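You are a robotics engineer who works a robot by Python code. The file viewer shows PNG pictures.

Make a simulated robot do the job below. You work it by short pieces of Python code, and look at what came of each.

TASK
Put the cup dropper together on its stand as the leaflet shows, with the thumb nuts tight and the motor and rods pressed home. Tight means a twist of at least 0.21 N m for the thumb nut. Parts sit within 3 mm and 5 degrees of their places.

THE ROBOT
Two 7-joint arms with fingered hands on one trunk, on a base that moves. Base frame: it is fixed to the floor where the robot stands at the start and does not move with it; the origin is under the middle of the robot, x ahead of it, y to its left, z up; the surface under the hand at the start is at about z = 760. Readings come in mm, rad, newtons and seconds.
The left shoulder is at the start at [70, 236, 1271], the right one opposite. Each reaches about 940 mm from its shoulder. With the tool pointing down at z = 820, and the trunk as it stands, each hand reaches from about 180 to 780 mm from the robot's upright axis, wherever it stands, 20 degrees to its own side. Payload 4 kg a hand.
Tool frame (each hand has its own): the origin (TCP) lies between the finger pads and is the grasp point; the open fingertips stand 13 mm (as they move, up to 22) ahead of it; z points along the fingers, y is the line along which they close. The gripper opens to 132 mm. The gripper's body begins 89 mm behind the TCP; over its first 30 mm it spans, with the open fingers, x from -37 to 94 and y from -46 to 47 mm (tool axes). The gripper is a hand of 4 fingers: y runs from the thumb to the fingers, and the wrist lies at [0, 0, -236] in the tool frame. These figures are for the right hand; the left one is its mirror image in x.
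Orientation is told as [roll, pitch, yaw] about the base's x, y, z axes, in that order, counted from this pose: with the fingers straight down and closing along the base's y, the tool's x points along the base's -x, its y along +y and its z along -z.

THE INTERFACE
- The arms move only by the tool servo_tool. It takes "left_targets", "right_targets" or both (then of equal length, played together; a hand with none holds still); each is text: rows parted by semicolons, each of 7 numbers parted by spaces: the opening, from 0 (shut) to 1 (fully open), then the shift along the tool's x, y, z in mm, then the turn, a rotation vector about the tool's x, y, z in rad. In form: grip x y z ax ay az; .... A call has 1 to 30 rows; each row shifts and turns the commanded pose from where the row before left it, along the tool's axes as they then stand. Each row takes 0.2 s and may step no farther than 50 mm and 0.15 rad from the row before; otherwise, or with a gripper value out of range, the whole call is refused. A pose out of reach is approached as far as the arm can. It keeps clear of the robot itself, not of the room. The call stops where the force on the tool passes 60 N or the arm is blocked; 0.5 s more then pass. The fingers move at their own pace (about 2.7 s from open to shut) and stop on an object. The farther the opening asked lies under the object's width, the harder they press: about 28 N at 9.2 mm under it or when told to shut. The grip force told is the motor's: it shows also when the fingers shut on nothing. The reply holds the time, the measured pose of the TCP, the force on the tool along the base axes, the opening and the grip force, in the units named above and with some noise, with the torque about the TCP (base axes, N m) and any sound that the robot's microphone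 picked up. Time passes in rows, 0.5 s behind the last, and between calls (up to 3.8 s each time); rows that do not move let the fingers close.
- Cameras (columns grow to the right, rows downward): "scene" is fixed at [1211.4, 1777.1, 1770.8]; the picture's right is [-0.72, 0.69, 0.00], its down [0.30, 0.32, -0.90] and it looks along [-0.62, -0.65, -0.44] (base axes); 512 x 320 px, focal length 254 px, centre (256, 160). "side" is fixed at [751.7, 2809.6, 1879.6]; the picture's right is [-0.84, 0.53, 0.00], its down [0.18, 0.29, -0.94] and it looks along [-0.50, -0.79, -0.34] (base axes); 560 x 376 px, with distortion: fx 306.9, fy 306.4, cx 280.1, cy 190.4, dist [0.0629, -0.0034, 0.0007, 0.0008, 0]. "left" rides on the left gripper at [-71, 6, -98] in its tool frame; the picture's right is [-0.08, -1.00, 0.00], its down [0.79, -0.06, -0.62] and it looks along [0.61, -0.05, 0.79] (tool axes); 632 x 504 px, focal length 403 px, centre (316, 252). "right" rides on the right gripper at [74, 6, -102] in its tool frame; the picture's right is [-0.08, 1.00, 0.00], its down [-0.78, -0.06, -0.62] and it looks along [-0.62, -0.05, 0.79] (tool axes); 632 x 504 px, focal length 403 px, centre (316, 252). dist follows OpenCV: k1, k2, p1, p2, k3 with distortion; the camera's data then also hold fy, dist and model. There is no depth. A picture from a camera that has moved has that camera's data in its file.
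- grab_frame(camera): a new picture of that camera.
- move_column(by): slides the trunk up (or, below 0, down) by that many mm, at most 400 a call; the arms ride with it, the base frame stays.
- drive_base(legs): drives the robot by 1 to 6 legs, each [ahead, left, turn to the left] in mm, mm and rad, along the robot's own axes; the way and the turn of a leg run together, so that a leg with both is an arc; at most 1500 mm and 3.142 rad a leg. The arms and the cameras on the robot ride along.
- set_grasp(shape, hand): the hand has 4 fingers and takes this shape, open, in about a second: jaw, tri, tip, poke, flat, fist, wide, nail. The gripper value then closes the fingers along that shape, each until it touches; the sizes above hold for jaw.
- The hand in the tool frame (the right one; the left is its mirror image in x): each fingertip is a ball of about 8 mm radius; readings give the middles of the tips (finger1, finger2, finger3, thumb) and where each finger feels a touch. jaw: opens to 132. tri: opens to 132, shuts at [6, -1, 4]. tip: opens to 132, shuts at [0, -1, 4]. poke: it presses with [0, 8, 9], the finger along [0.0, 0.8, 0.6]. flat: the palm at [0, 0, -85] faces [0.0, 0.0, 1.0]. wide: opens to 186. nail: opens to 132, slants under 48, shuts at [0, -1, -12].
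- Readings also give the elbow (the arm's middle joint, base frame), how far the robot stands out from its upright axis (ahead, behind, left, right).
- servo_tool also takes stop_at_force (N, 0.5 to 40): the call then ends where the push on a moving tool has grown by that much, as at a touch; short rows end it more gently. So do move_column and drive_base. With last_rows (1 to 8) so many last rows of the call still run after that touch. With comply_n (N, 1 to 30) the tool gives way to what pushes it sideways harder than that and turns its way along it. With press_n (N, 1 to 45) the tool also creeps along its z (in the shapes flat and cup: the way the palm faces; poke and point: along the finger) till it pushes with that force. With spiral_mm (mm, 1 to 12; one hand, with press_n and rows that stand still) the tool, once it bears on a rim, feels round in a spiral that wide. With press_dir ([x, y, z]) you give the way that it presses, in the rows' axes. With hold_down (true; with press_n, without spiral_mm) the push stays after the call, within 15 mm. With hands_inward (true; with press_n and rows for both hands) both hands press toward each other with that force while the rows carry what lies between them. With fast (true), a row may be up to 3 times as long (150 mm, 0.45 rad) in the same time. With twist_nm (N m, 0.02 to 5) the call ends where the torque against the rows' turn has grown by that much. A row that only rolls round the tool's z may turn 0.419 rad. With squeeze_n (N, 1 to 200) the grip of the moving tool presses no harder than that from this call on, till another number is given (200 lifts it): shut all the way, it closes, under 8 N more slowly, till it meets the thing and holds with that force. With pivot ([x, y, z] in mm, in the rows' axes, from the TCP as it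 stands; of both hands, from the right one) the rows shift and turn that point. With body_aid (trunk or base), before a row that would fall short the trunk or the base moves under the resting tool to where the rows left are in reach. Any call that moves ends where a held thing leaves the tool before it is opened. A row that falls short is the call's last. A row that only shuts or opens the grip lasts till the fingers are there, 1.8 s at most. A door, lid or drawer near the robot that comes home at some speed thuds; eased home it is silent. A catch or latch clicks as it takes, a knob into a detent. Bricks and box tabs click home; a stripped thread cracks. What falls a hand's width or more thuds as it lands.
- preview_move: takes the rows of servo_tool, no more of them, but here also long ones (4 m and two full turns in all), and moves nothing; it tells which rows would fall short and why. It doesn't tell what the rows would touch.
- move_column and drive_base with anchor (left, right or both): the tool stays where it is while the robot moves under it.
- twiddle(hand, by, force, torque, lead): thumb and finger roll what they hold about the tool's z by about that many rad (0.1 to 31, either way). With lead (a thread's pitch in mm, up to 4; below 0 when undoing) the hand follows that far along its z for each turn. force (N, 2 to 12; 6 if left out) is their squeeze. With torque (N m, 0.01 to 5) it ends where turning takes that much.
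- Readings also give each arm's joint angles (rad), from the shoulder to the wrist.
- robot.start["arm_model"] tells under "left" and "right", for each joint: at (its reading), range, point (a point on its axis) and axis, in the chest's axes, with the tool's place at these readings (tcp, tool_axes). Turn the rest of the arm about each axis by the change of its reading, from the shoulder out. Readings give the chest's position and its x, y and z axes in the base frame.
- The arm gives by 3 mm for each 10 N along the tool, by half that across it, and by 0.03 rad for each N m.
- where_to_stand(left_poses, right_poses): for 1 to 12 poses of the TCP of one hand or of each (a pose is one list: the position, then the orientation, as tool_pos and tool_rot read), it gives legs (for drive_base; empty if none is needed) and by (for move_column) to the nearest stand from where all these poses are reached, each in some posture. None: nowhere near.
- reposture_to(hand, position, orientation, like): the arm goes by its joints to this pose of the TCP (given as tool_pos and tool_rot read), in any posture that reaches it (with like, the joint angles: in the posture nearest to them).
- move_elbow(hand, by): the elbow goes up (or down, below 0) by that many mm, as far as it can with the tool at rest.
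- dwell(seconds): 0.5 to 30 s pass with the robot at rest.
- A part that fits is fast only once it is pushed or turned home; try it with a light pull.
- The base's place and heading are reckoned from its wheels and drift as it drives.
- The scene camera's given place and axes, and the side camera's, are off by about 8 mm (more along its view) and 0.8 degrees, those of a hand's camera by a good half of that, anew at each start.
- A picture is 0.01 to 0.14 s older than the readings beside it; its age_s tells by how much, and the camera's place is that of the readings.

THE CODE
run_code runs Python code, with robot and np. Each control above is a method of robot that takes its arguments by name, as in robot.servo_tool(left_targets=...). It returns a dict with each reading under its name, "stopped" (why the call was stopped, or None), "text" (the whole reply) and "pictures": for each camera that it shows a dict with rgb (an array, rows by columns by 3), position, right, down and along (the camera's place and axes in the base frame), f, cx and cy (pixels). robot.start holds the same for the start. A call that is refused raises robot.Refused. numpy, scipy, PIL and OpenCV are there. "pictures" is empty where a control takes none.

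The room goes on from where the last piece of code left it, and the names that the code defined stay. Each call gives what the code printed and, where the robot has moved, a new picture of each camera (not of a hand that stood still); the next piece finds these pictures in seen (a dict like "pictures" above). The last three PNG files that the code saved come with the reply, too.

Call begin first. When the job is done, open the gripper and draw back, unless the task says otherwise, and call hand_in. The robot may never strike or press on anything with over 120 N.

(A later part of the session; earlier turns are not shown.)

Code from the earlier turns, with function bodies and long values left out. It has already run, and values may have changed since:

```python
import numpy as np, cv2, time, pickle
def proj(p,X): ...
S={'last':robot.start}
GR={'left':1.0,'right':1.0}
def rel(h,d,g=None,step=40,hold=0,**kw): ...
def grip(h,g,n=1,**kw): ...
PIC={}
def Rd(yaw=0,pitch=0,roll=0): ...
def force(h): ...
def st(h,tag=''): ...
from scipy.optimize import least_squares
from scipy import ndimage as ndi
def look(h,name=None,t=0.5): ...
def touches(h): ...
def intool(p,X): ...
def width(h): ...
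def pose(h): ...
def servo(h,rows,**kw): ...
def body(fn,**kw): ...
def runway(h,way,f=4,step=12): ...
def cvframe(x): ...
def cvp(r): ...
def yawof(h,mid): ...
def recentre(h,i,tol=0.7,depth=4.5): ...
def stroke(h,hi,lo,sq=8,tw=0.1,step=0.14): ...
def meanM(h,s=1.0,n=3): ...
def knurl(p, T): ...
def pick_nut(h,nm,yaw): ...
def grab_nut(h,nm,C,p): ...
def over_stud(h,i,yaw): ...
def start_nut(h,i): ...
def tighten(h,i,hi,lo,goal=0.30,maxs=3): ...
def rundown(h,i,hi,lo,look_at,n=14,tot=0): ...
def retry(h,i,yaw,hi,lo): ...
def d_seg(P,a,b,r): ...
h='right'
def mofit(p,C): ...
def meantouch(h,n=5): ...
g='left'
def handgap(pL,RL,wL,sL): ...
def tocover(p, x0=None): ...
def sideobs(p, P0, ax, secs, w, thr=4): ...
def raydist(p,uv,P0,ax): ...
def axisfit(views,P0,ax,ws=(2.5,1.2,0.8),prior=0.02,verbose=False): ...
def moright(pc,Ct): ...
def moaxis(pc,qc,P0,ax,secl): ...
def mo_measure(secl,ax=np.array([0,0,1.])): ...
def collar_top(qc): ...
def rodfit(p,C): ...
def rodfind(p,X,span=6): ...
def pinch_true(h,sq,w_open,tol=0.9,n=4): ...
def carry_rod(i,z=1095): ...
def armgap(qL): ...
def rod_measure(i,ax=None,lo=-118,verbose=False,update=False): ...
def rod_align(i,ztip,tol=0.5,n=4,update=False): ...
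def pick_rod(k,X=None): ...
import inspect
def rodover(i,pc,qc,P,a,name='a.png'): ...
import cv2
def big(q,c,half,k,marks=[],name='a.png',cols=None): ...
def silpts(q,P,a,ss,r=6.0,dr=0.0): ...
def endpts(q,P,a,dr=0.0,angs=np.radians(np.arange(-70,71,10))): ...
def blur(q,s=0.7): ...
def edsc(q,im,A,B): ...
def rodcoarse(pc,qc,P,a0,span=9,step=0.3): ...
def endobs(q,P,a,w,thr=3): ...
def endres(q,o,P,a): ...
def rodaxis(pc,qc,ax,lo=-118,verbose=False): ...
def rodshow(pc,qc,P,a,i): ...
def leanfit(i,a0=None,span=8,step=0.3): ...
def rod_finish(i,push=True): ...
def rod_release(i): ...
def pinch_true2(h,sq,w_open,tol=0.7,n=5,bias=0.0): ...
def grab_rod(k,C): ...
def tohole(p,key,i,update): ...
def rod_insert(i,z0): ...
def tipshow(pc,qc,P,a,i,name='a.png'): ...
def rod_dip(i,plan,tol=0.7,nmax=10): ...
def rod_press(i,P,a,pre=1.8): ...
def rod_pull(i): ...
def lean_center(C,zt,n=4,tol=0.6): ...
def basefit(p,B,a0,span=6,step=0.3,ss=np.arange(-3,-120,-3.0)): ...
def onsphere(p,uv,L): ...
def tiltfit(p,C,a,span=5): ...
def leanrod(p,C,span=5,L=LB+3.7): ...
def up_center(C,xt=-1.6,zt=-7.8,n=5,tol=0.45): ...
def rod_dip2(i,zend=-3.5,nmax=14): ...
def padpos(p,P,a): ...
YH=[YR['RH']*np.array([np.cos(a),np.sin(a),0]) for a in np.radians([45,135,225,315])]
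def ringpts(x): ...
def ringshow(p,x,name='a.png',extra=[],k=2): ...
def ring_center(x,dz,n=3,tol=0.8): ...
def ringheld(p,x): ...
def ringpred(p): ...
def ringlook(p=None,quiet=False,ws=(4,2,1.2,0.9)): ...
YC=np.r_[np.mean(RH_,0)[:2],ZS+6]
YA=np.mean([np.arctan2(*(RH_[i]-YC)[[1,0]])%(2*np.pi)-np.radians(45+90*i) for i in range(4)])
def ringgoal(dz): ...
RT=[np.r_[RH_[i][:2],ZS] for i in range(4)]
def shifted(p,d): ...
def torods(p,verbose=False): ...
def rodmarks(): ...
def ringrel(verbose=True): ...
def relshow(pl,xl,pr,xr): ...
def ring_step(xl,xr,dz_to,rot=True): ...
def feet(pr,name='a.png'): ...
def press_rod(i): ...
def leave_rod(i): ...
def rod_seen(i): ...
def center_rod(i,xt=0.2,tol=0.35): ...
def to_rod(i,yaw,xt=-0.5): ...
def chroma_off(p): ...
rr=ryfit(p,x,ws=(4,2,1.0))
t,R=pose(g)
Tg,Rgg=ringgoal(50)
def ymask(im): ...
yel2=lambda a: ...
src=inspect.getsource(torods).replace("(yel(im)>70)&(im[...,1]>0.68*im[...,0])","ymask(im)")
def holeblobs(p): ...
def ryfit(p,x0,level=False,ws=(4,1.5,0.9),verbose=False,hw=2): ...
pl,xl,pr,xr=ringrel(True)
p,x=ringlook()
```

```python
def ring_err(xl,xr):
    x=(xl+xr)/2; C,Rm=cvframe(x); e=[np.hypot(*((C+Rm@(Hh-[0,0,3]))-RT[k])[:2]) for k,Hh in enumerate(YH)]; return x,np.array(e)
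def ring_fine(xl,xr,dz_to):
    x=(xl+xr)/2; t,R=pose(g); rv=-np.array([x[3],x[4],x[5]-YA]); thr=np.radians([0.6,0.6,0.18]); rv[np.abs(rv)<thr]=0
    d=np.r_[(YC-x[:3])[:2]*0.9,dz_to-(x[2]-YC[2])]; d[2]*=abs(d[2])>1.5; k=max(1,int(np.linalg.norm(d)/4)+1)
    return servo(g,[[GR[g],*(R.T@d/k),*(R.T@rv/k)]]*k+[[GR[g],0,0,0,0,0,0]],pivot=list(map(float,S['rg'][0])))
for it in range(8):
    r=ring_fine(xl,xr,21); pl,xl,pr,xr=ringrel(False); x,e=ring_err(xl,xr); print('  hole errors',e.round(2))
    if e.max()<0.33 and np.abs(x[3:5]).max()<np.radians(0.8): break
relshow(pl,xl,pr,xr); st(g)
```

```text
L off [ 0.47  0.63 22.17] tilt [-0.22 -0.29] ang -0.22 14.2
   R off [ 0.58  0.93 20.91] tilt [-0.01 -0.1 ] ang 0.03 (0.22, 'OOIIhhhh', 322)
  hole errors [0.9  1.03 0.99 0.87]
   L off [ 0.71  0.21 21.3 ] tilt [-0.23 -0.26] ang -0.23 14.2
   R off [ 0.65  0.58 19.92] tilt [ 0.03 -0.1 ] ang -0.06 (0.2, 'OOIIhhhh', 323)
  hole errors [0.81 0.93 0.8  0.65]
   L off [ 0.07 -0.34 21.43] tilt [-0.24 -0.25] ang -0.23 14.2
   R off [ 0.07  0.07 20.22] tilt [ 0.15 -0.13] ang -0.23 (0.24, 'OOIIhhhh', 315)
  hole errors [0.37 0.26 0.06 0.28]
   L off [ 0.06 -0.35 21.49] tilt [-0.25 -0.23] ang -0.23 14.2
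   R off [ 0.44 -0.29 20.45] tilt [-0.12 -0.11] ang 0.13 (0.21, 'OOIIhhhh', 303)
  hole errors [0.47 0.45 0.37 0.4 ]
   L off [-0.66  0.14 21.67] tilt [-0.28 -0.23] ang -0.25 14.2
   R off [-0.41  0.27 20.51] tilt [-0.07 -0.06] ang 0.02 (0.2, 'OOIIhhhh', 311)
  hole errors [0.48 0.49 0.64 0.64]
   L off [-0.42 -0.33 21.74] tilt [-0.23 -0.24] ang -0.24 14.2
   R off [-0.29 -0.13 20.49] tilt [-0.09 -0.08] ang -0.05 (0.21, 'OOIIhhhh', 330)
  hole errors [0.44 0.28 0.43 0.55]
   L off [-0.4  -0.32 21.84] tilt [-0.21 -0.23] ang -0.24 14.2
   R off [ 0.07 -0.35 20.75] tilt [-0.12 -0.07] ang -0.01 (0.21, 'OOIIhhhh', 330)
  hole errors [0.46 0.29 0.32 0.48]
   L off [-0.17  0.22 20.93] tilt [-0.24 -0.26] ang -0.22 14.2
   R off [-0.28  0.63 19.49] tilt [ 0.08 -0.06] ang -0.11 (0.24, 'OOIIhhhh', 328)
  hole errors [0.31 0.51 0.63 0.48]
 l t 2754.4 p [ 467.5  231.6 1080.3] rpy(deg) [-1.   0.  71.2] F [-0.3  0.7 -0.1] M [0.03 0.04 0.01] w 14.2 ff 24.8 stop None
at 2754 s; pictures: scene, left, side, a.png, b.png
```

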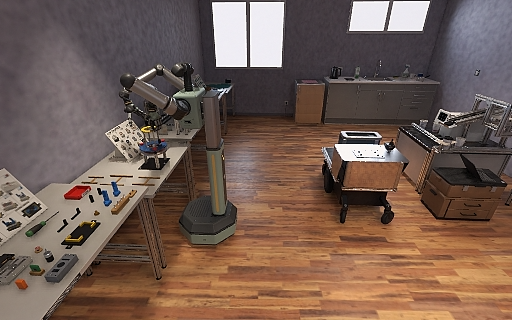

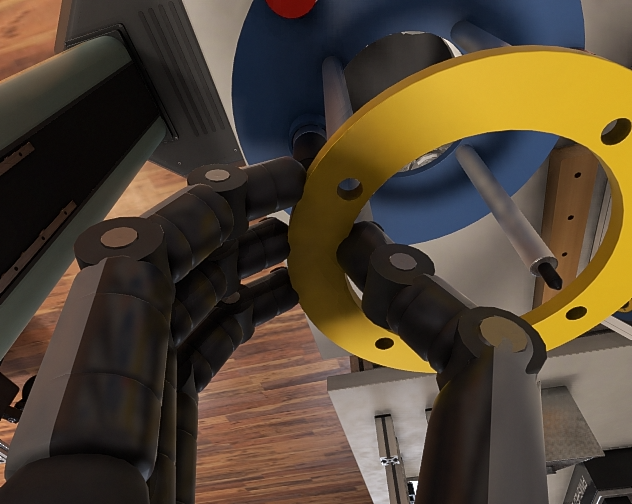

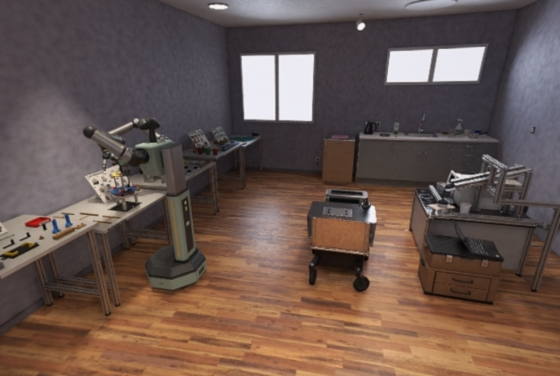

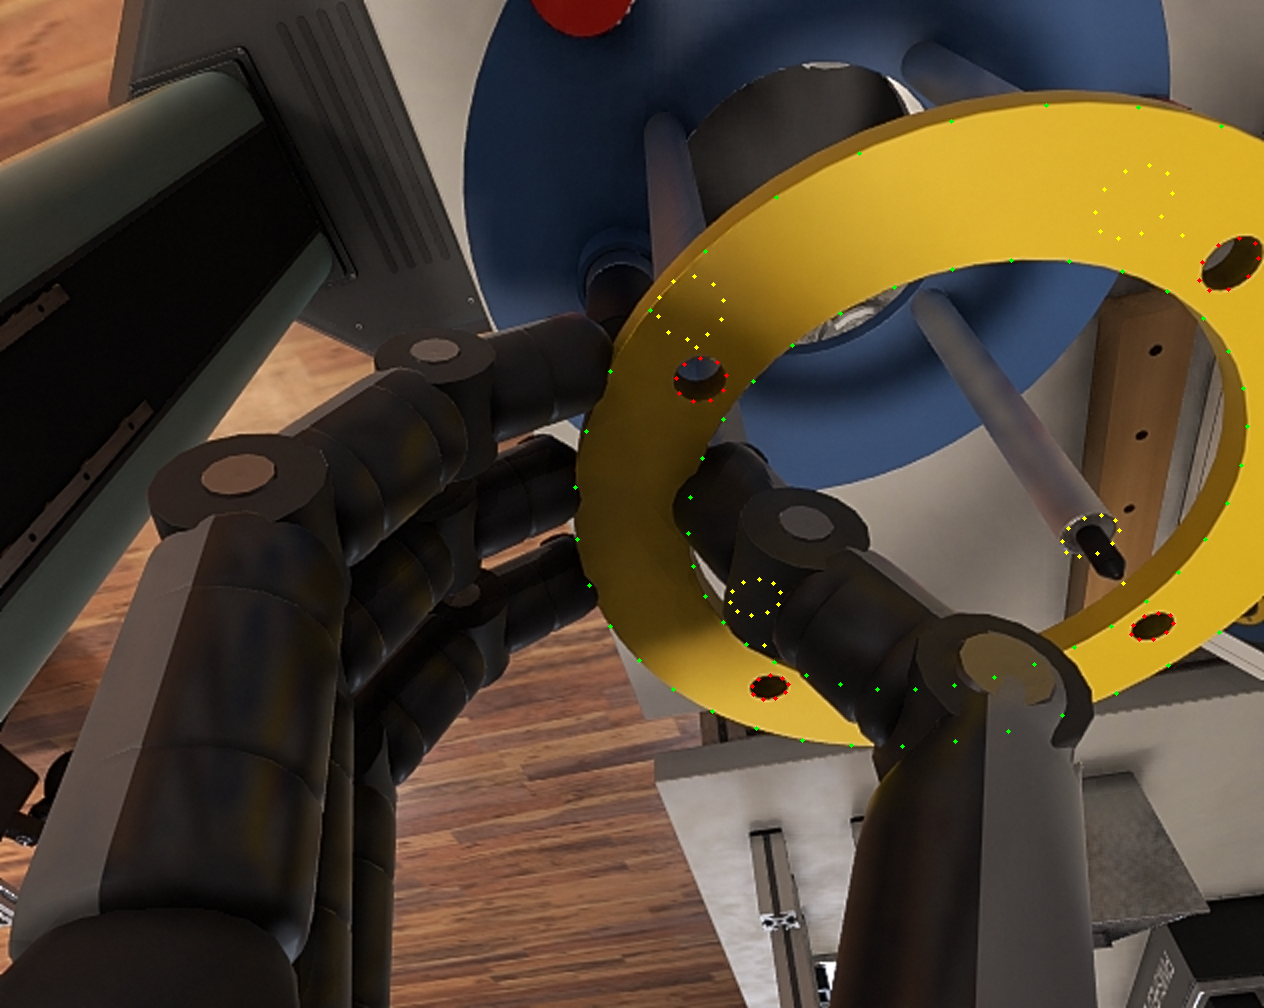

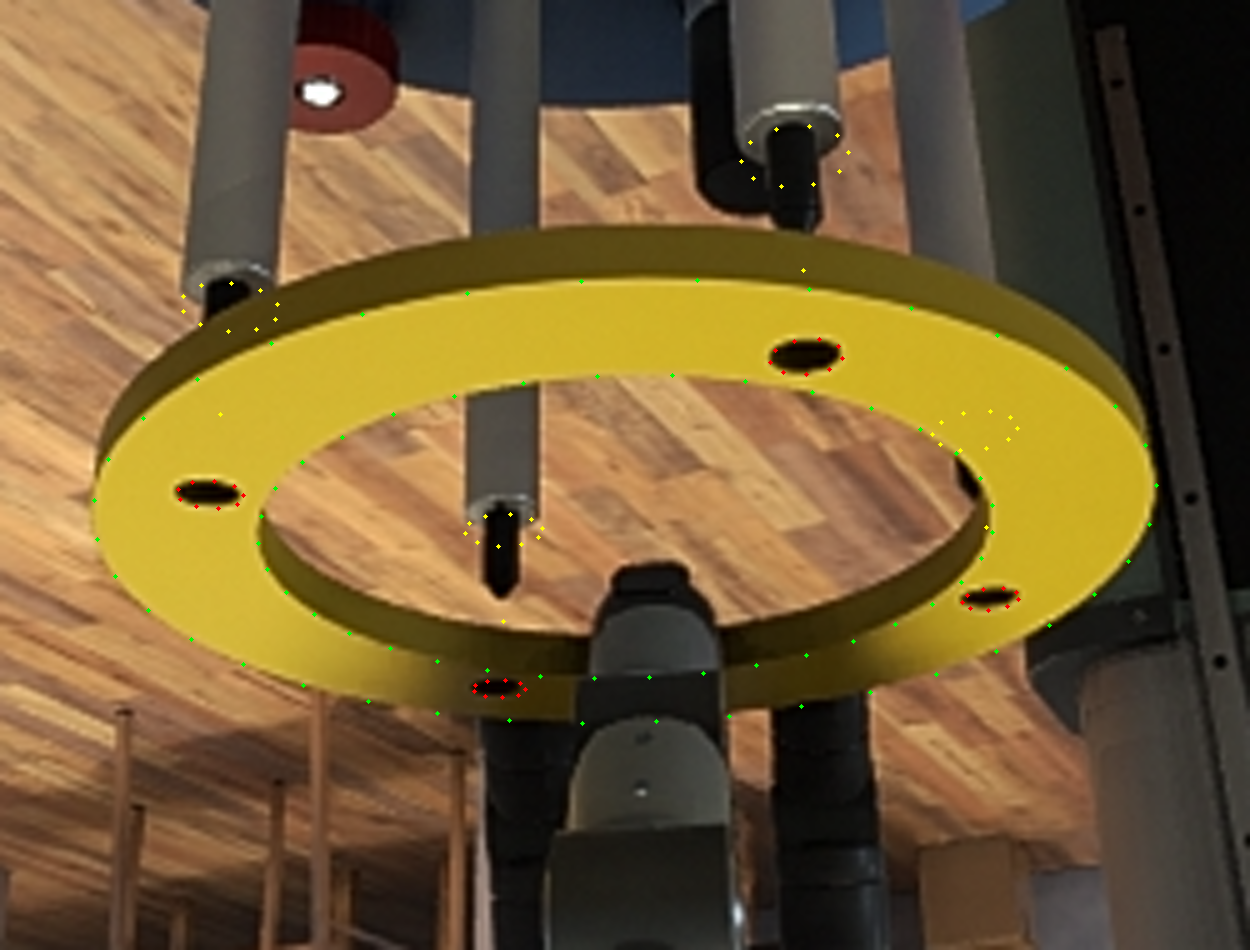

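```python
def ring_fine2(n,z,tol=0.22,aim=np.array([0.1,0.0])):
    global pl,xl,pr,xr
    for it in range(n):
        x,e=ring_err(xl,xr); o=(x[:3]-YC)[:2]-aim
        if np.hypot(*o)<tol and abs(x[5]-YA)<np.radians(0.2): return True
        t,R=pose(g); rv=np.array([0,0,-(x[5]-YA)*(abs(x[5]-YA)>np.radians(0.15))]); d=np.r_[-o*0.7,0]
        servo(g,[[GR[g],*(R.T@d),*(R.T@rv)],[GR[g],0,0,0,0,0,0]],pivot=list(map(float,S['rg'][0]))); pl,xl,pr,xr=ringrel(False)
    return False
r=body(robot.move_column,by=-4.0); pl,xl,pr,xr=ringrel(False)
grip(g,0.0,2); pl,xl,pr,xr=ringrel(False)
print(ring_fine2(10,17),ring_err(xl,xr)[1].round(2)); st(g)
```

```text
L off [-0.18 -0.52 16.56] tilt [-0.33 -0.26] ang -0.07 14.2
   R off [-0.14  0.08 15.39] tilt [-0.13 -0.14] ang -0.09 (0.2, 'OOIIhhhh', 318)
   L off [-0.26 -0.48 16.65] tilt [-0.25 -0.26] ang -0.05 14.2
   R off [-0.02 -0.04 15.55] tilt [-0.21 -0.12] ang 0.05 (0.19, 'OOIIhhhh', 318)
   L off [-0.25 -0.49 16.64] tilt [-0.25 -0.25] ang -0.06 14.2
   R off [-0.13  0.06 15.4 ] tilt [-0.12 -0.11] ang -0.01 (0.2, 'OOIIhhhh', 324)
   L off [ 0.01  0.02 16.88] tilt [-0.24 -0.28] ang -0.05 14.2
   R off [-0.54  1.05 15.31] tilt [0.2  0.01] ang -0.23 (0.21, 'OOIIhhhh', 303)
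   L off [-0.01  0.01 16.84] tilt [-0.28 -0.26] ang -0.06 14.2
   R off [-0.42  1.   15.28] tilt [ 0.19 -0.06] ang -0.26 (0.22, 'OOIIhhhh', 320)
   L off [-0.43 -0.79 16.27] tilt [-0.27 -0.63] ang 0.36 14.2
   R off [-0.52 -0.35 15.1 ] tilt [-0.04 -0.45] ang 0.46 (0.21, 'OOIIhhhh', 318)
   L off [ 0.47 -0.7  16.27] tilt [-0.24 -0.62] ang -0.18 14.2
   R off [ 0.88 -0.59 15.31] tilt [-0.19 -0.3 ] ang 0.04 (0.18, 'OOIIhhhh', 310)
   L off [ 0.74 -0.19 16.52] tilt [-0.25 -0.62] ang -0.17 14.2
   R off [ 0.53  0.36 15.07] tilt [ 0.06 -0.3 ] ang -0.07 (0.21, 'OOIIhhhh', 314)
   L off [ 0.03 -0.76 16.55] tilt [-0.26 -0.63] ang -0.17 14.2
   R off [ 0.26 -0.47 15.49] tilt [-0.02 -0.37] ang -0.07 (0.21, 'OOIIhhhh', 299)
   L off [ 0.28 -0.24 16.72] tilt [-0.27 -0.62] ang -0.18 14.2
   R off [ 0.3   0.19 15.55] tilt [-0.08 -0.37] ang 0.02 (0.2, 'OOIIhhhh', 320)
True [0.36 0.39 0.29 0.24]
 l t 2769.7 p [ 467.5  232.2 1075.3] rpy(deg) [-1.4 -0.1 71.2] F [ 0.1  1.  -1.7] M [ 0.03  0.06 -0.02] w 14.2 ff 25.4 stop None
at 2770 s; pictures: scene, right, left, side
```

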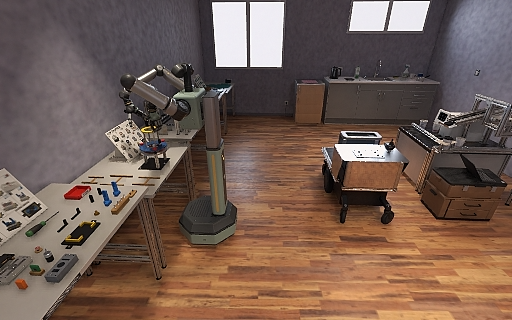

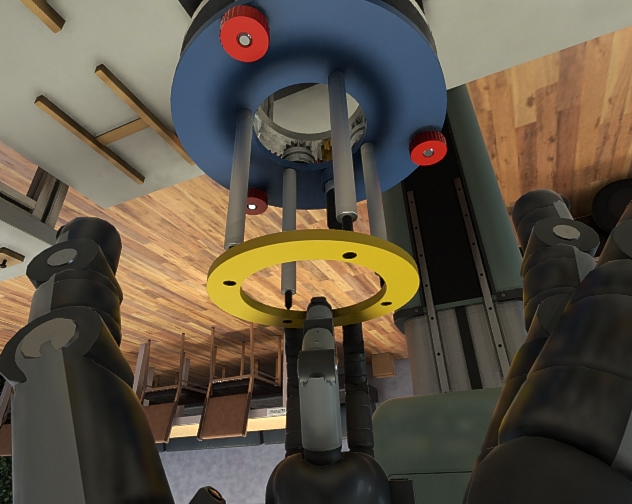

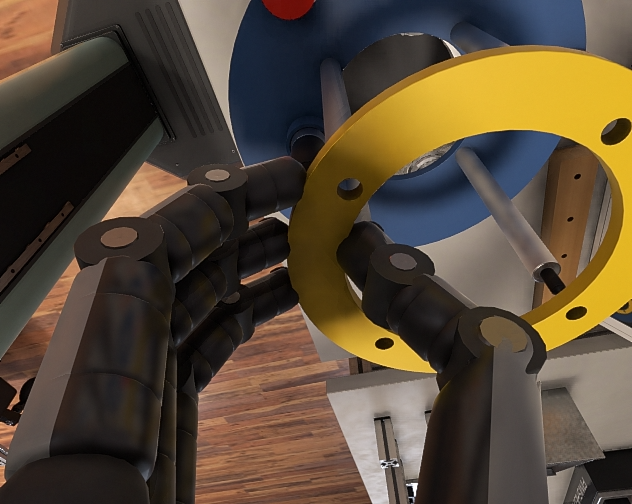

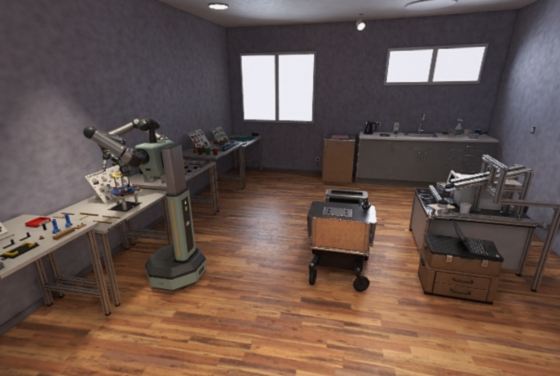

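```python
good=False
for trial in range(4):
    r=body(robot.move_column,by=-1.5); pl,xl,pr,xr=ringrel(False); x,e=ring_err(xl,xr); print('  hole errors',e.round(2))
    if e.max()<0.42: good=True; break
    if x[2]-YC[2]<12.8: r=body(robot.move_column,by=4.0); pl,xl,pr,xr=ringrel(False)
    ring_fine2(6,15,aim=np.array([0.,0.]))
print(good)
if good:
    r=body(robot.move_column,by=-float(xl[2]-YC[2]-10.0)); pl,xl,pr,xr=ringrel(False); x,e=ring_err(xl,xr); print('  hole errors',e.round(2),force(g))
relshow(pl,xl,pr,xr)
```

```text
L off [ 0.37  0.23 14.86] tilt [-0.23 -0.66] ang -0.15 14.2
   R off [ 0.07  0.97 13.49] tilt [ 0.06 -0.32] ang -0.15 (0.22, 'OOIIhhhh', 321)
  hole errors [0.57 0.77 0.74 0.53]
   L off [-0.2  -0.27 15.05] tilt [-0.2  -0.64] ang -0.15 14.2
   R off [ 0.01  0.03 14.  ] tilt [-0.07 -0.37] ang -0.03 (0.21, 'OOIIhhhh', 317)
   L off [-0.54 -0.23 13.51] tilt [-0.28 -0.65] ang -0.17 14.2
   R off [-0.25 -0.02 12.51] tilt [-0.2  -0.47] ang 0.09 (0.2, 'OOIIhhhh', 303)
  hole errors [0.41 0.35 0.38 0.44]
   L off [-0.56 -0.26 13.54] tilt [-0.25 -0.66] ang -0.16 14.2
   R off [-0.13 -0.08 12.8 ] tilt [-0.18 -0.4 ] ang 0.13 (0.19, 'OOIIhhhh', 302)
   L off [ 0.66 -0.66 13.56] tilt [-0.33 -0.67] ang -0.16 14.2
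   R off [ 0.68 -0.17 12.54] tilt [ 0.09 -0.38] ang -0.03 (0.21, 'OOIIhhhh', 324)
   L off [-0.05 -0.26 12.68] tilt [-0.23 -0.63] ang -0.18 14.2
   R off [-0.1   0.24 11.53] tilt [-0.02 -0.44] ang 0.04 (0.23, 'OOIIhhhh', 324)
   L off [ 0.33 -0.74 11.79] tilt [-0.26 -0.69] ang -0.17 14.2
   R off [ 0.5  0.2 10. ] tilt [ 0.   -0.41] ang -0.04 (0.22, 'OOIIhhhh', 325)
  hole errors [0.61 0.58 0.45 0.48]
   L off [-0.02 -0.48 15.23] tilt [-0.21 -0.63] ang -0.16 14.2
   R off [ 0.32 -0.24 14.62] tilt [-0.22 -0.61] ang -0.02 (0.21, 'OOIIhhhh', 313)
   L off [ 0.5  -0.7  16.07] tilt [-0.31 -0.6 ] ang -0.19 14.2
   R off [ 0.5  -0.2  15.14] tilt [-0.03 -0.45] ang -0.12 (0.21, 'OOIIhhhh', 310)
   L off [ 0.74  0.85 16.23] tilt [-0.21 -0.65] ang -0.17 14.2
   R off [ 0.58  1.32 15.31] tilt [-0.11 -0.45] ang -0.08 (0.21, 'OOIIhhhh', 319)
   L off [ 0.23 -0.21 15.36] tilt [-0.24 -0.61] ang -0.18 14.2
   R off [ 0.48  0.09 14.7 ] tilt [-0.19 -0.47] ang -0.01 (0.22, 'OOIIhhhh', 305)
   L off [-0.51 -0.72 14.56] tilt [-0.26 -0.68] ang -0.16 14.2
   R off [-0.68 -0.14 13.45] tilt [-0.06 -0.39] ang -0.04 (0.19, 'OOIIhhhh', 329)
   L off [-0.19 -0.16 14.71] tilt [-0.22 -0.67] ang -0.14 14.2
   R off [-0.15  0.27 14.11] tilt [-0.08 -0.45] ang -0.18 (0.22, 'OOIIhhhh', 332)
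   L off [-0.05  0.39 13.81] tilt [-0.23 -0.67] ang -0.16 14.2
   R off [-0.5   1.12 12.64] tilt [ 0.02 -0.47] ang -0.26 (0.21, 'OOIIhhhh', 320)
  hole errors [0.6  0.87 0.98 0.76]
   L off [ 0.56 -0.92 14.08] tilt [-0.14 -0.43] ang 0.41 14.2
   R off [ 0.44 -0.21 12.93] tilt [-0.06 -0.43] ang 0.36 (0.2, 'OOIIhhhh', 314)
   L off [ 0.64  0.27 13.88] tilt [-0.49 -0.29] ang -0.12 14.2
   R off [ 0.    1.06 12.72] tilt [ 0.04 -0.19] ang -0.11 (0.21, 'OOIIhhhh', 319)
   L off [-0.43 -0.22 13.65] tilt [-0.97 -0.69] ang -0.19 14.4
   R off [-0.86  0.52 12.75] tilt [-0.54 -0.66] ang -0.30 (0.22, 'OOIIhhhh', 321)
   L off [-0.37 -0.23 13.76] tilt [-0.97 -0.69] ang -0.20 14.4
   R off [-0.9   0.54 12.68] tilt [-0.47 -0.65] ang -0.33 (0.23, 'OOIIhhhh', 315)
   L off [ 0.48 -0.53 12.76] tilt [-0.91 -0.99] ang 0.27 14.4
   R off [-0.14  0.34 11.74] tilt [-0.45 -1.  ] ang 0.20 (0.23, 'OOIIhhhh', 330)
   L off [ 0.86 -0.99 14.07] tilt [-0.87 -1.01] ang 0.28 14.3
   R off [ 0.75 -0.82 12.97] tilt [-0.48 -1.14] ang 0.21 (0.2, 'OOIIhhhh', 300)
False
at 2801 s; pictures: scene, left, side, a.png, b.png
```

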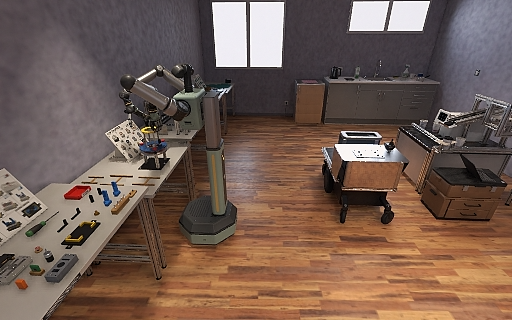

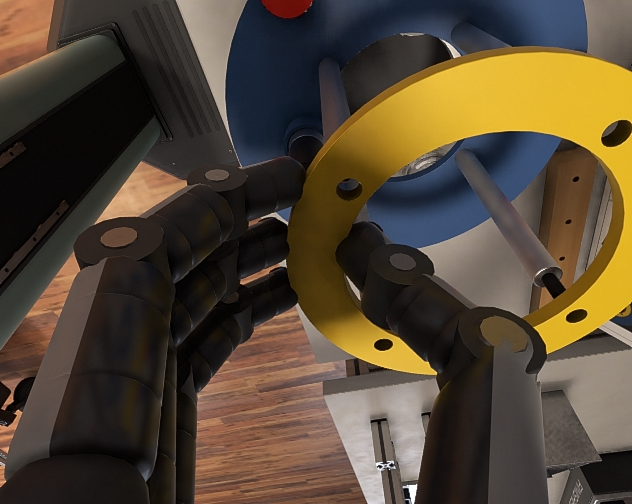

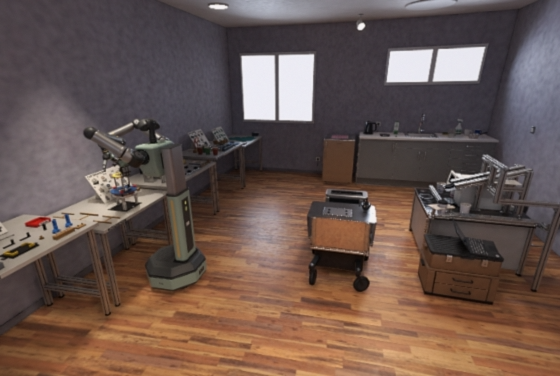

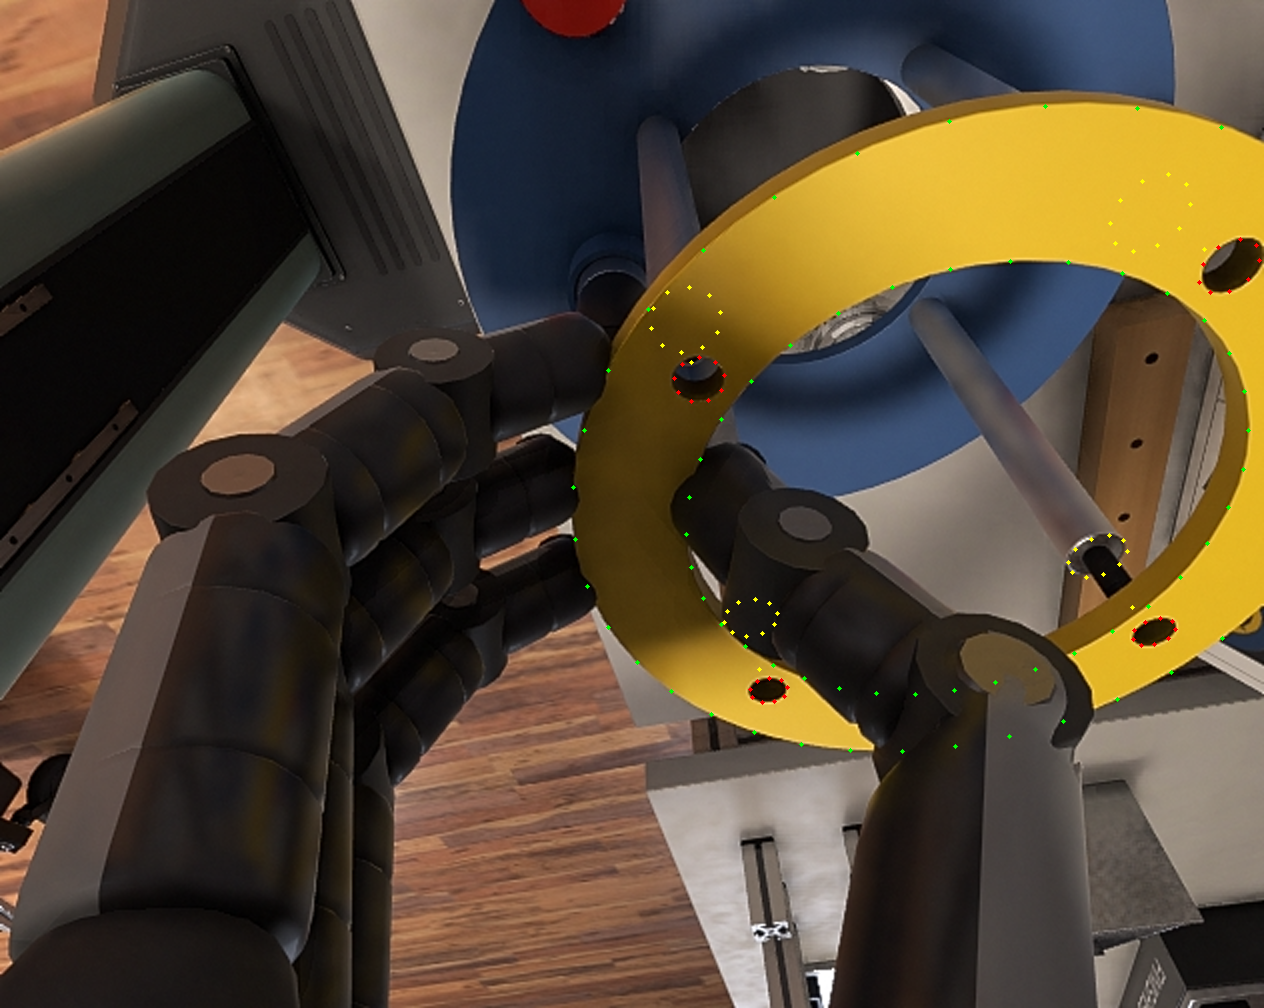

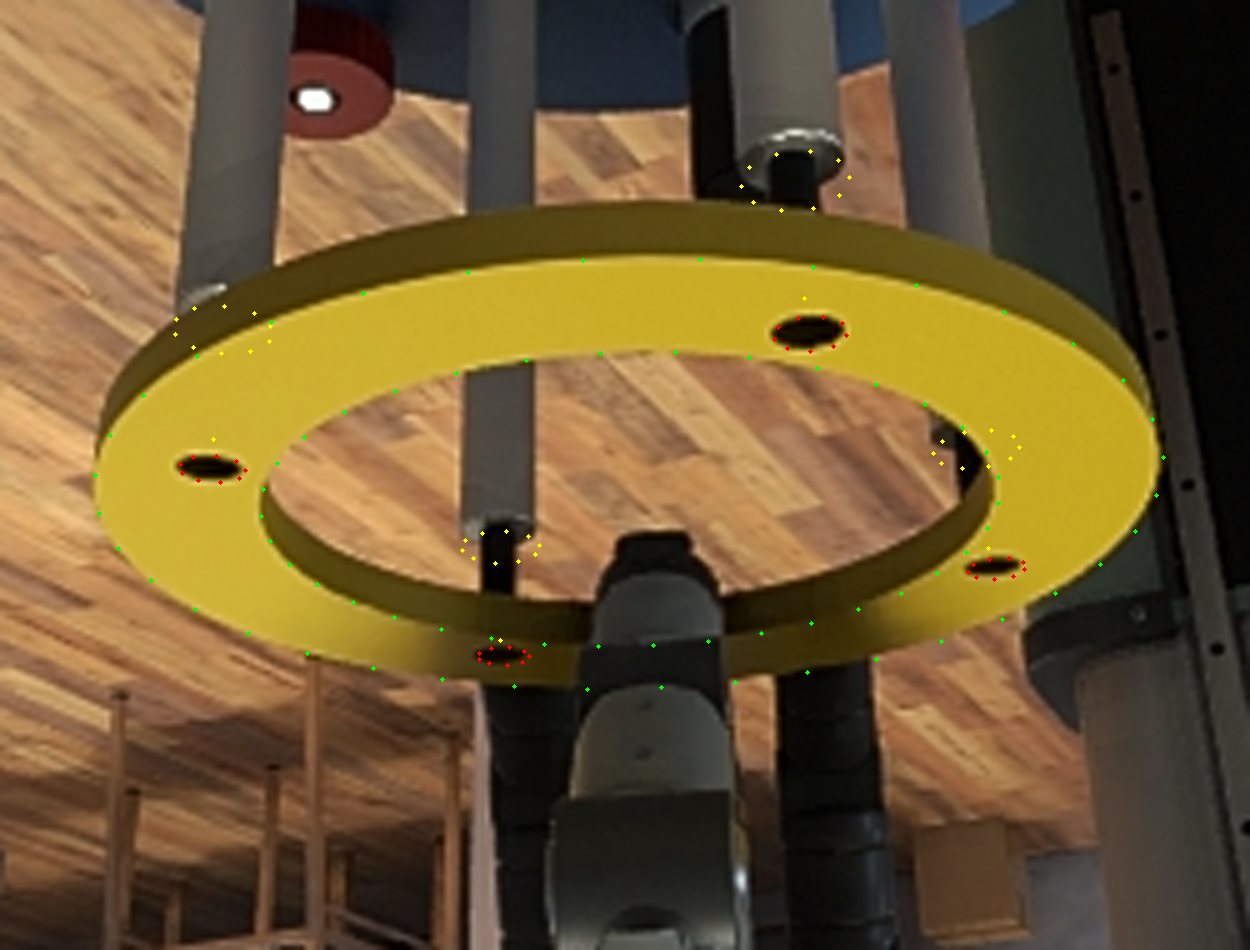

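```python
def ring_fine3(zt):
    x=(xl+xr)/2; t,R=pose(g); rv=-np.array([x[3],x[4],x[5]-YA]); thr=np.radians([0.55,0.55,0.22]); rv[np.abs(rv)<thr]=0
    d=np.r_[(YC-x[:3])[:2]*0.7,zt-(xl[2]-YC[2])]; d[2]*=abs(d[2])>0.7
    return servo(g,[[GR[g],*(R.T@d),*(R.T@rv)],[GR[g],0,0,0,0,0,0]],pivot=list(map(float,S['rg'][0])))
good=False; zt=13.5
for it in range(12):
    r=ring_fine3(zt); pl,xl,pr,xr=ringrel(False); x,e=ring_err(xl,xr); z=xl[2]-YC[2]; print('  hole errors',e.round(2))
    if 'pop' in r['text']: break
    lvl=np.abs(x[3:5]).max()<np.radians(0.8)
    if z<11.9 and e.max()<0.55 and lvl: good=True; break
    zt=11.0 if (e.max()<0.8 and lvl) else max(z,12.5)
print(good); relshow(pl,xl,pr,xr)
```

```text
L off [ 0.05  0.12 13.73] tilt [0.27 0.07] ang -0.38 14.3
   R off [-0.61  0.83 12.4 ] tilt [0.71 0.2 ] ang -0.52 (0.22, 'OOIIhhhh', 322)
  hole errors [0.18 0.77 0.99 0.65]
   L off [-0.5  -1.21 13.84] tilt [0.33 0.28] ang 0.11 14.3
   R off [-0.73 -0.51 12.71] tilt [0.52 0.26] ang 0.06 (0.22, 'OOIIhhhh', 326)
  hole errors [1.07 1.13 1.03 0.96]
   L off [ 0.7   0.42 13.01] tilt [0.37 0.2 ] ang 0.14 14.3
   R off [ 0.25  1.24 11.72] tilt [0.64 0.29] ang -0.00 (0.21, 'OOIIhhhh', 339)
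  hole errors [0.96 0.9  0.99 1.04]
   L off [ 0.51 -0.99 13.36] tilt [0.29 0.28] ang 0.11 14.3
   R off [ 0.6  -0.56 12.45] tilt [0.48 0.21] ang 0.22 (0.19, 'OOIIhhhh', 322)
  hole errors [0.79 1.   1.08 0.89]
   L off [ 0.55 -0.96 13.39] tilt [0.27 0.29] ang 0.10 14.3
   R off [ 0.63 -0.59 12.54] tilt [0.47 0.2 ] ang 0.22 (0.19, 'OOIIhhhh', 316)
  hole errors [0.81 1.01 1.09 0.91]
   L off [-0.12 -0.62 13.49] tilt [0.28 0.4 ] ang 0.01 14.3
   R off [-0.28 -0.06 12.49] tilt [0.47 0.33] ang 0.09 (0.19, 'OOIIhhhh', 314)
  hole errors [0.41 0.44 0.37 0.34]
   L off [ 0.25  0.12 10.47] tilt [0.47 0.32] ang 0.04 14.3
   R off [-0.27  1.06  9.12] tilt [0.78 0.4 ] ang -0.22 (0.2, 'OOIIhhhh', 349)
  hole errors [0.54 0.66 0.71 0.6 ]
   L off [-0.55 -0.62 10.73] tilt [-0.1   0.26] ang 0.05 14.3
   R off [-0.6   0.06  9.79] tilt [0.05 0.44] ang -0.03 (0.19, 'OOIIhhhh', 336)
  hole errors [0.69 0.66 0.63 0.66]
   L off [-0.29 -0.03 10.11] tilt [-0.06  0.31] ang 0.03 14.3
   R off [-0.81  0.89  9.48] tilt [0.1 0.5] ang -0.13 (0.21, 'OOIIhhhh', 351)
  hole errors [0.68 0.68 0.75 0.75]
   L off [ 0.    0.43 11.94] tilt [-0.08  0.31] ang 0.03 14.3
   R off [-0.41  1.34 10.77] tilt [0.09 0.51] ang -0.02 (0.22, 'OOIIhhhh', 342)
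  hole errors [0.91 0.89 0.92 0.94]
   L off [-0.42 -0.71 11.24] tilt [-0.09  0.28] ang 0.04 14.3
   R off [-0.64 -0.03 10.38] tilt [0.06 0.42] ang 0.00 (0.2, 'OOIIhhhh', 330)
  hole errors [0.7  0.68 0.63 0.65]
   L off [-0.17 -0.61 12.13] tilt [0.63 0.63] ang -0.35 14.5
   R off [-0.61  0.25 10.8 ] tilt [0.76 0.77] ang -0.42 (0.21, 'OOIIhhhh', 346)
  hole errors [0.46 0.16 0.66 0.79]
False
at 2820 s; pictures: scene, side, a.png, b.png
```

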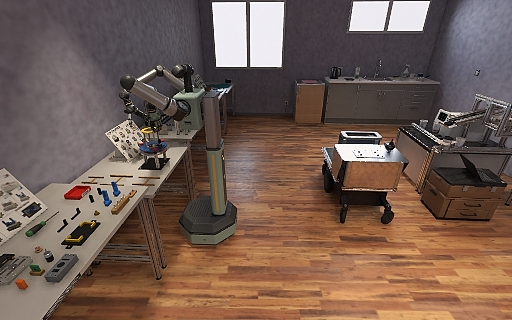

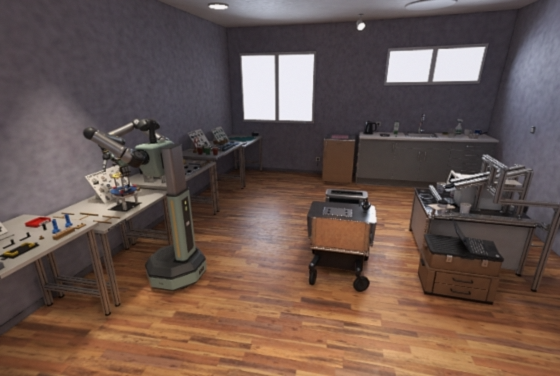

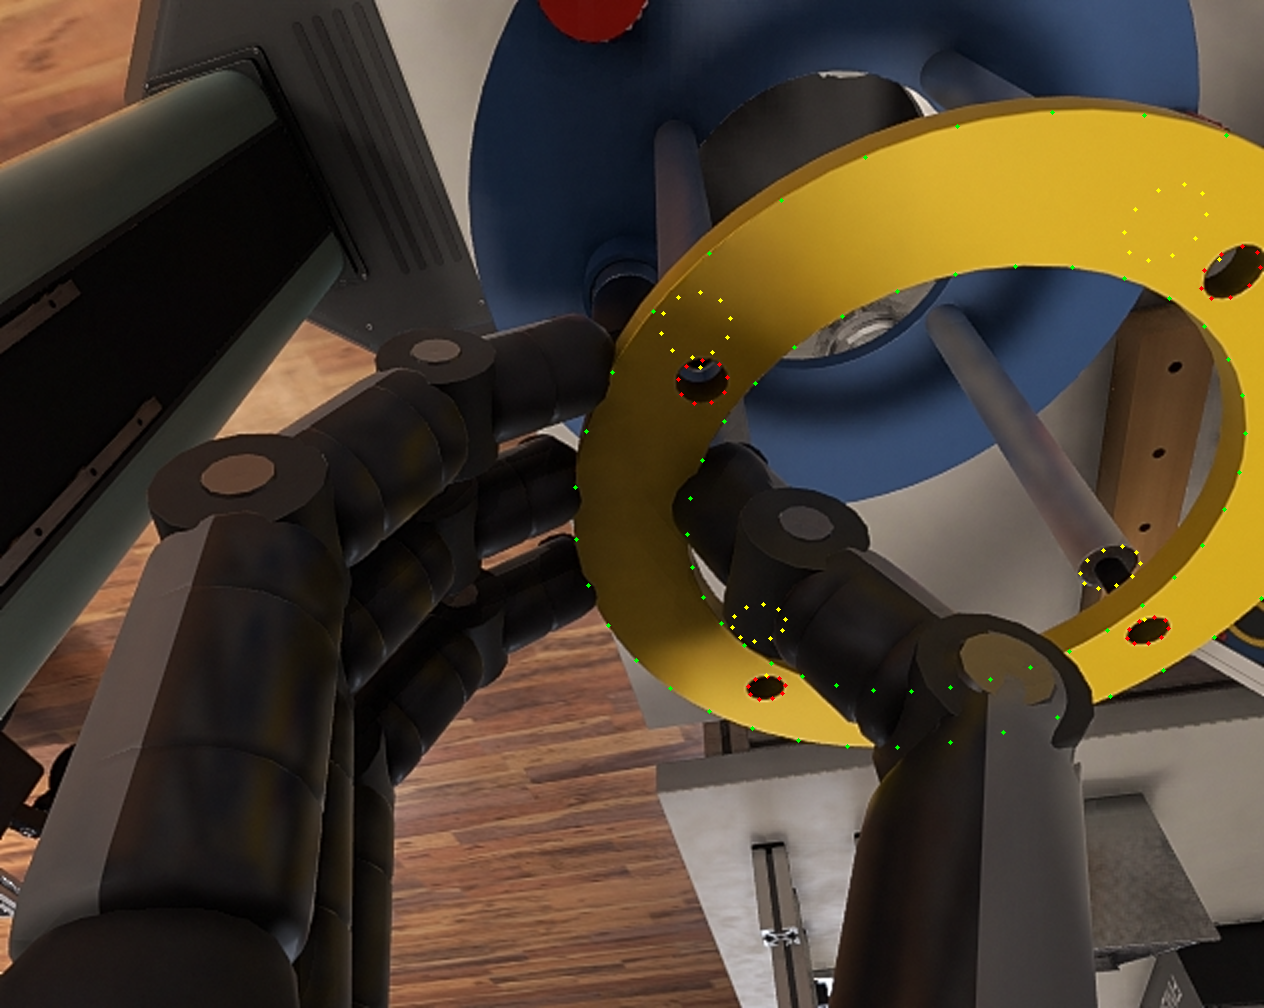

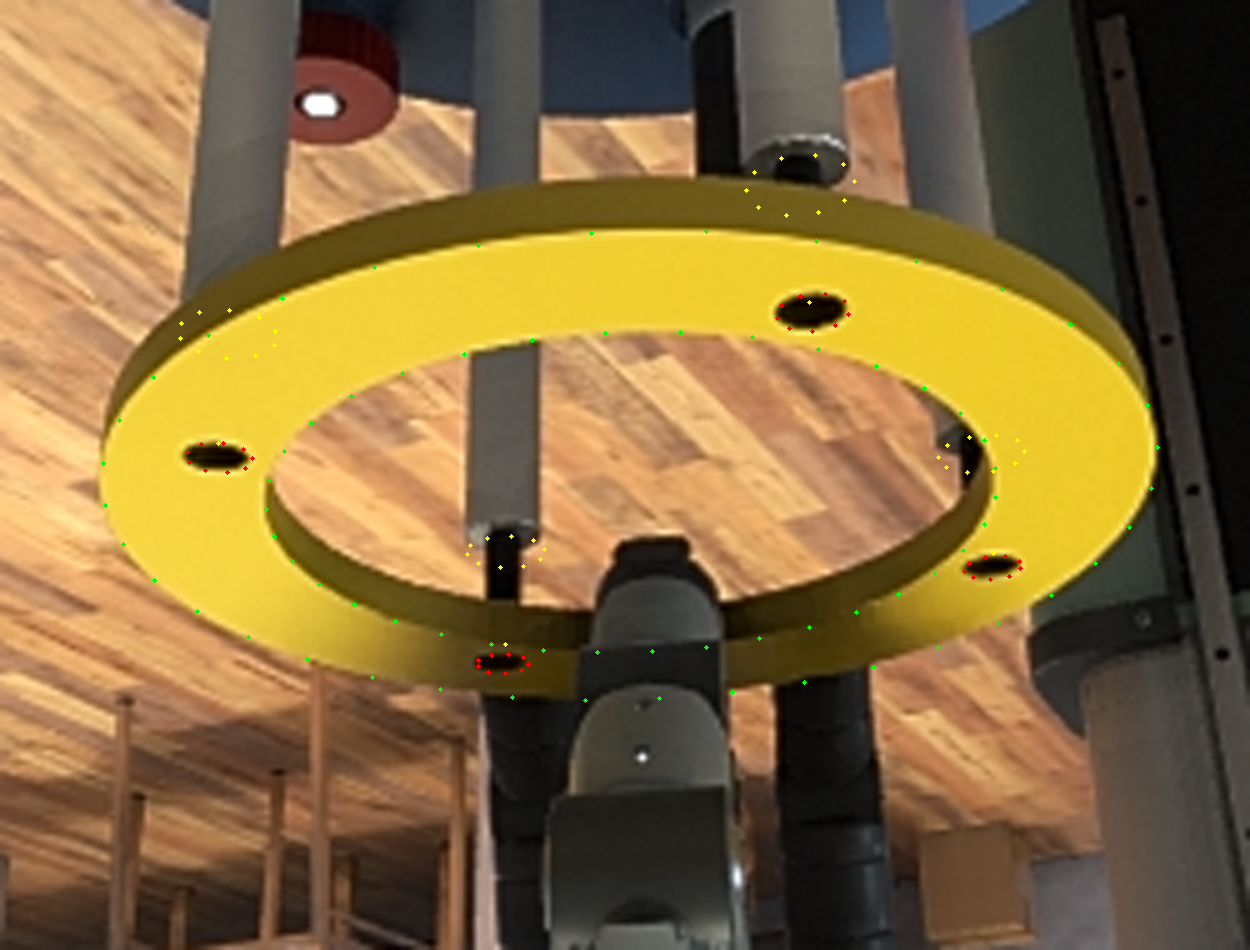

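```python
def ring_fine3(zt,gain=0.55):
    x=(xl+xr)/2; t,R=pose(g); rv=-np.array([x[3],x[4],x[5]-YA]); thr=np.radians([0.6,0.6,0.25]); rv[np.abs(rv)<thr]=0
    d=np.r_[(YC-x[:3])[:2]*gain,zt-(xl[2]-YC[2])]; d[2]*=abs(d[2])>0.6
    return servo(g,[[GR[g],*(R.T@d),*(R.T@rv*0.8)],[GR[g],0,0,0,0,0,0]],pivot=list(map(float,S['rg'][0])))
good=False
for it in range(14):
    r=ring_fine3(10.3); pl,xl,pr,xr=ringrel(False); x,e=ring_err(xl,xr); z=xl[2]-YC[2]; print('  hole errors',e.round(2))
    if 'pop' in r['text']: break
    if z<11.0 and e.max()<0.6 and np.abs(x[3:5]).max()<np.radians(0.85): good=True; break
print(good)
if good:
    r=grip(g,36/132,5); st(g); print(touches(g),r['text'].split('\n')[-1])
    pl=torods(look(g)); pr=torods(look(h)); x0=np.r_[YC-[0,0,0.5],0,0,YA]
    rl=ryfit(pl,x0,ws=(2,1.4,0.9)); rr=ryfit(pr,x0,ws=(2,1.4,0.9)); xl,xr=rl[0],rr[0]
    for q_ in (rl,rr): print((q_[0][:3]-YC).round(2),np.degrees(q_[0][3:]).round(2),q_[1:])
relshow(pl,xl,pr,xr)
```

```text
L off [ 0.02 -1.23  9.99] tilt [-0.28  0.08] ang 0.05 14.5
   R off [-0.03 -0.59  9.19] tilt [-0.15  0.  ] ang 0.04 (0.2, 'OOIIhhhh', 332)
  hole errors [0.91 0.97 0.93 0.86]
   L off [ 0.04 -1.2  10.08] tilt [-0.27  0.09] ang 0.05 14.5
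   R off [-0.37 -0.37  8.98] tilt [-0.05  0.06] ang -0.01 (0.21, 'OOIIhhhh', 339)
  hole errors [0.82 0.84 0.79 0.78]
   L off [ 0.51 -0.16 10.31] tilt [-0.31  0.07] ang 0.07 14.5
   R off [-0.2   0.81  9.07] tilt [-0.02  0.15] ang -0.07 (0.21, 'OOIIhhhh', 343)
  hole errors [0.32 0.34 0.38 0.36]
True
 l t 2827.2 p [ 467.9  231.7 1069.2] rpy(deg) [-0.7  0.5 72.1] F [-0.5  0.2 -0.4] M [-0.    0.01  0.  ] w 35.4 ff 0.1 stop None
None chest axes: [[0.6963, -0.7177, -0.0035], [0.7177, 0.6963, -0.0005], [0.0027, -0.0022, 1.0]]
[-0.15  0.52 -0.26] [ 0.17 -0.26 -0.19] (0.12, 'OOIIhhh', 249)
[-0.44  0.85 -1.4 ] [-0.01 -0.05 -0.49] (0.21, 'OOIIhhh', 324)
at 2828 s; pictures: scene, left, side, a.png, b.png
```

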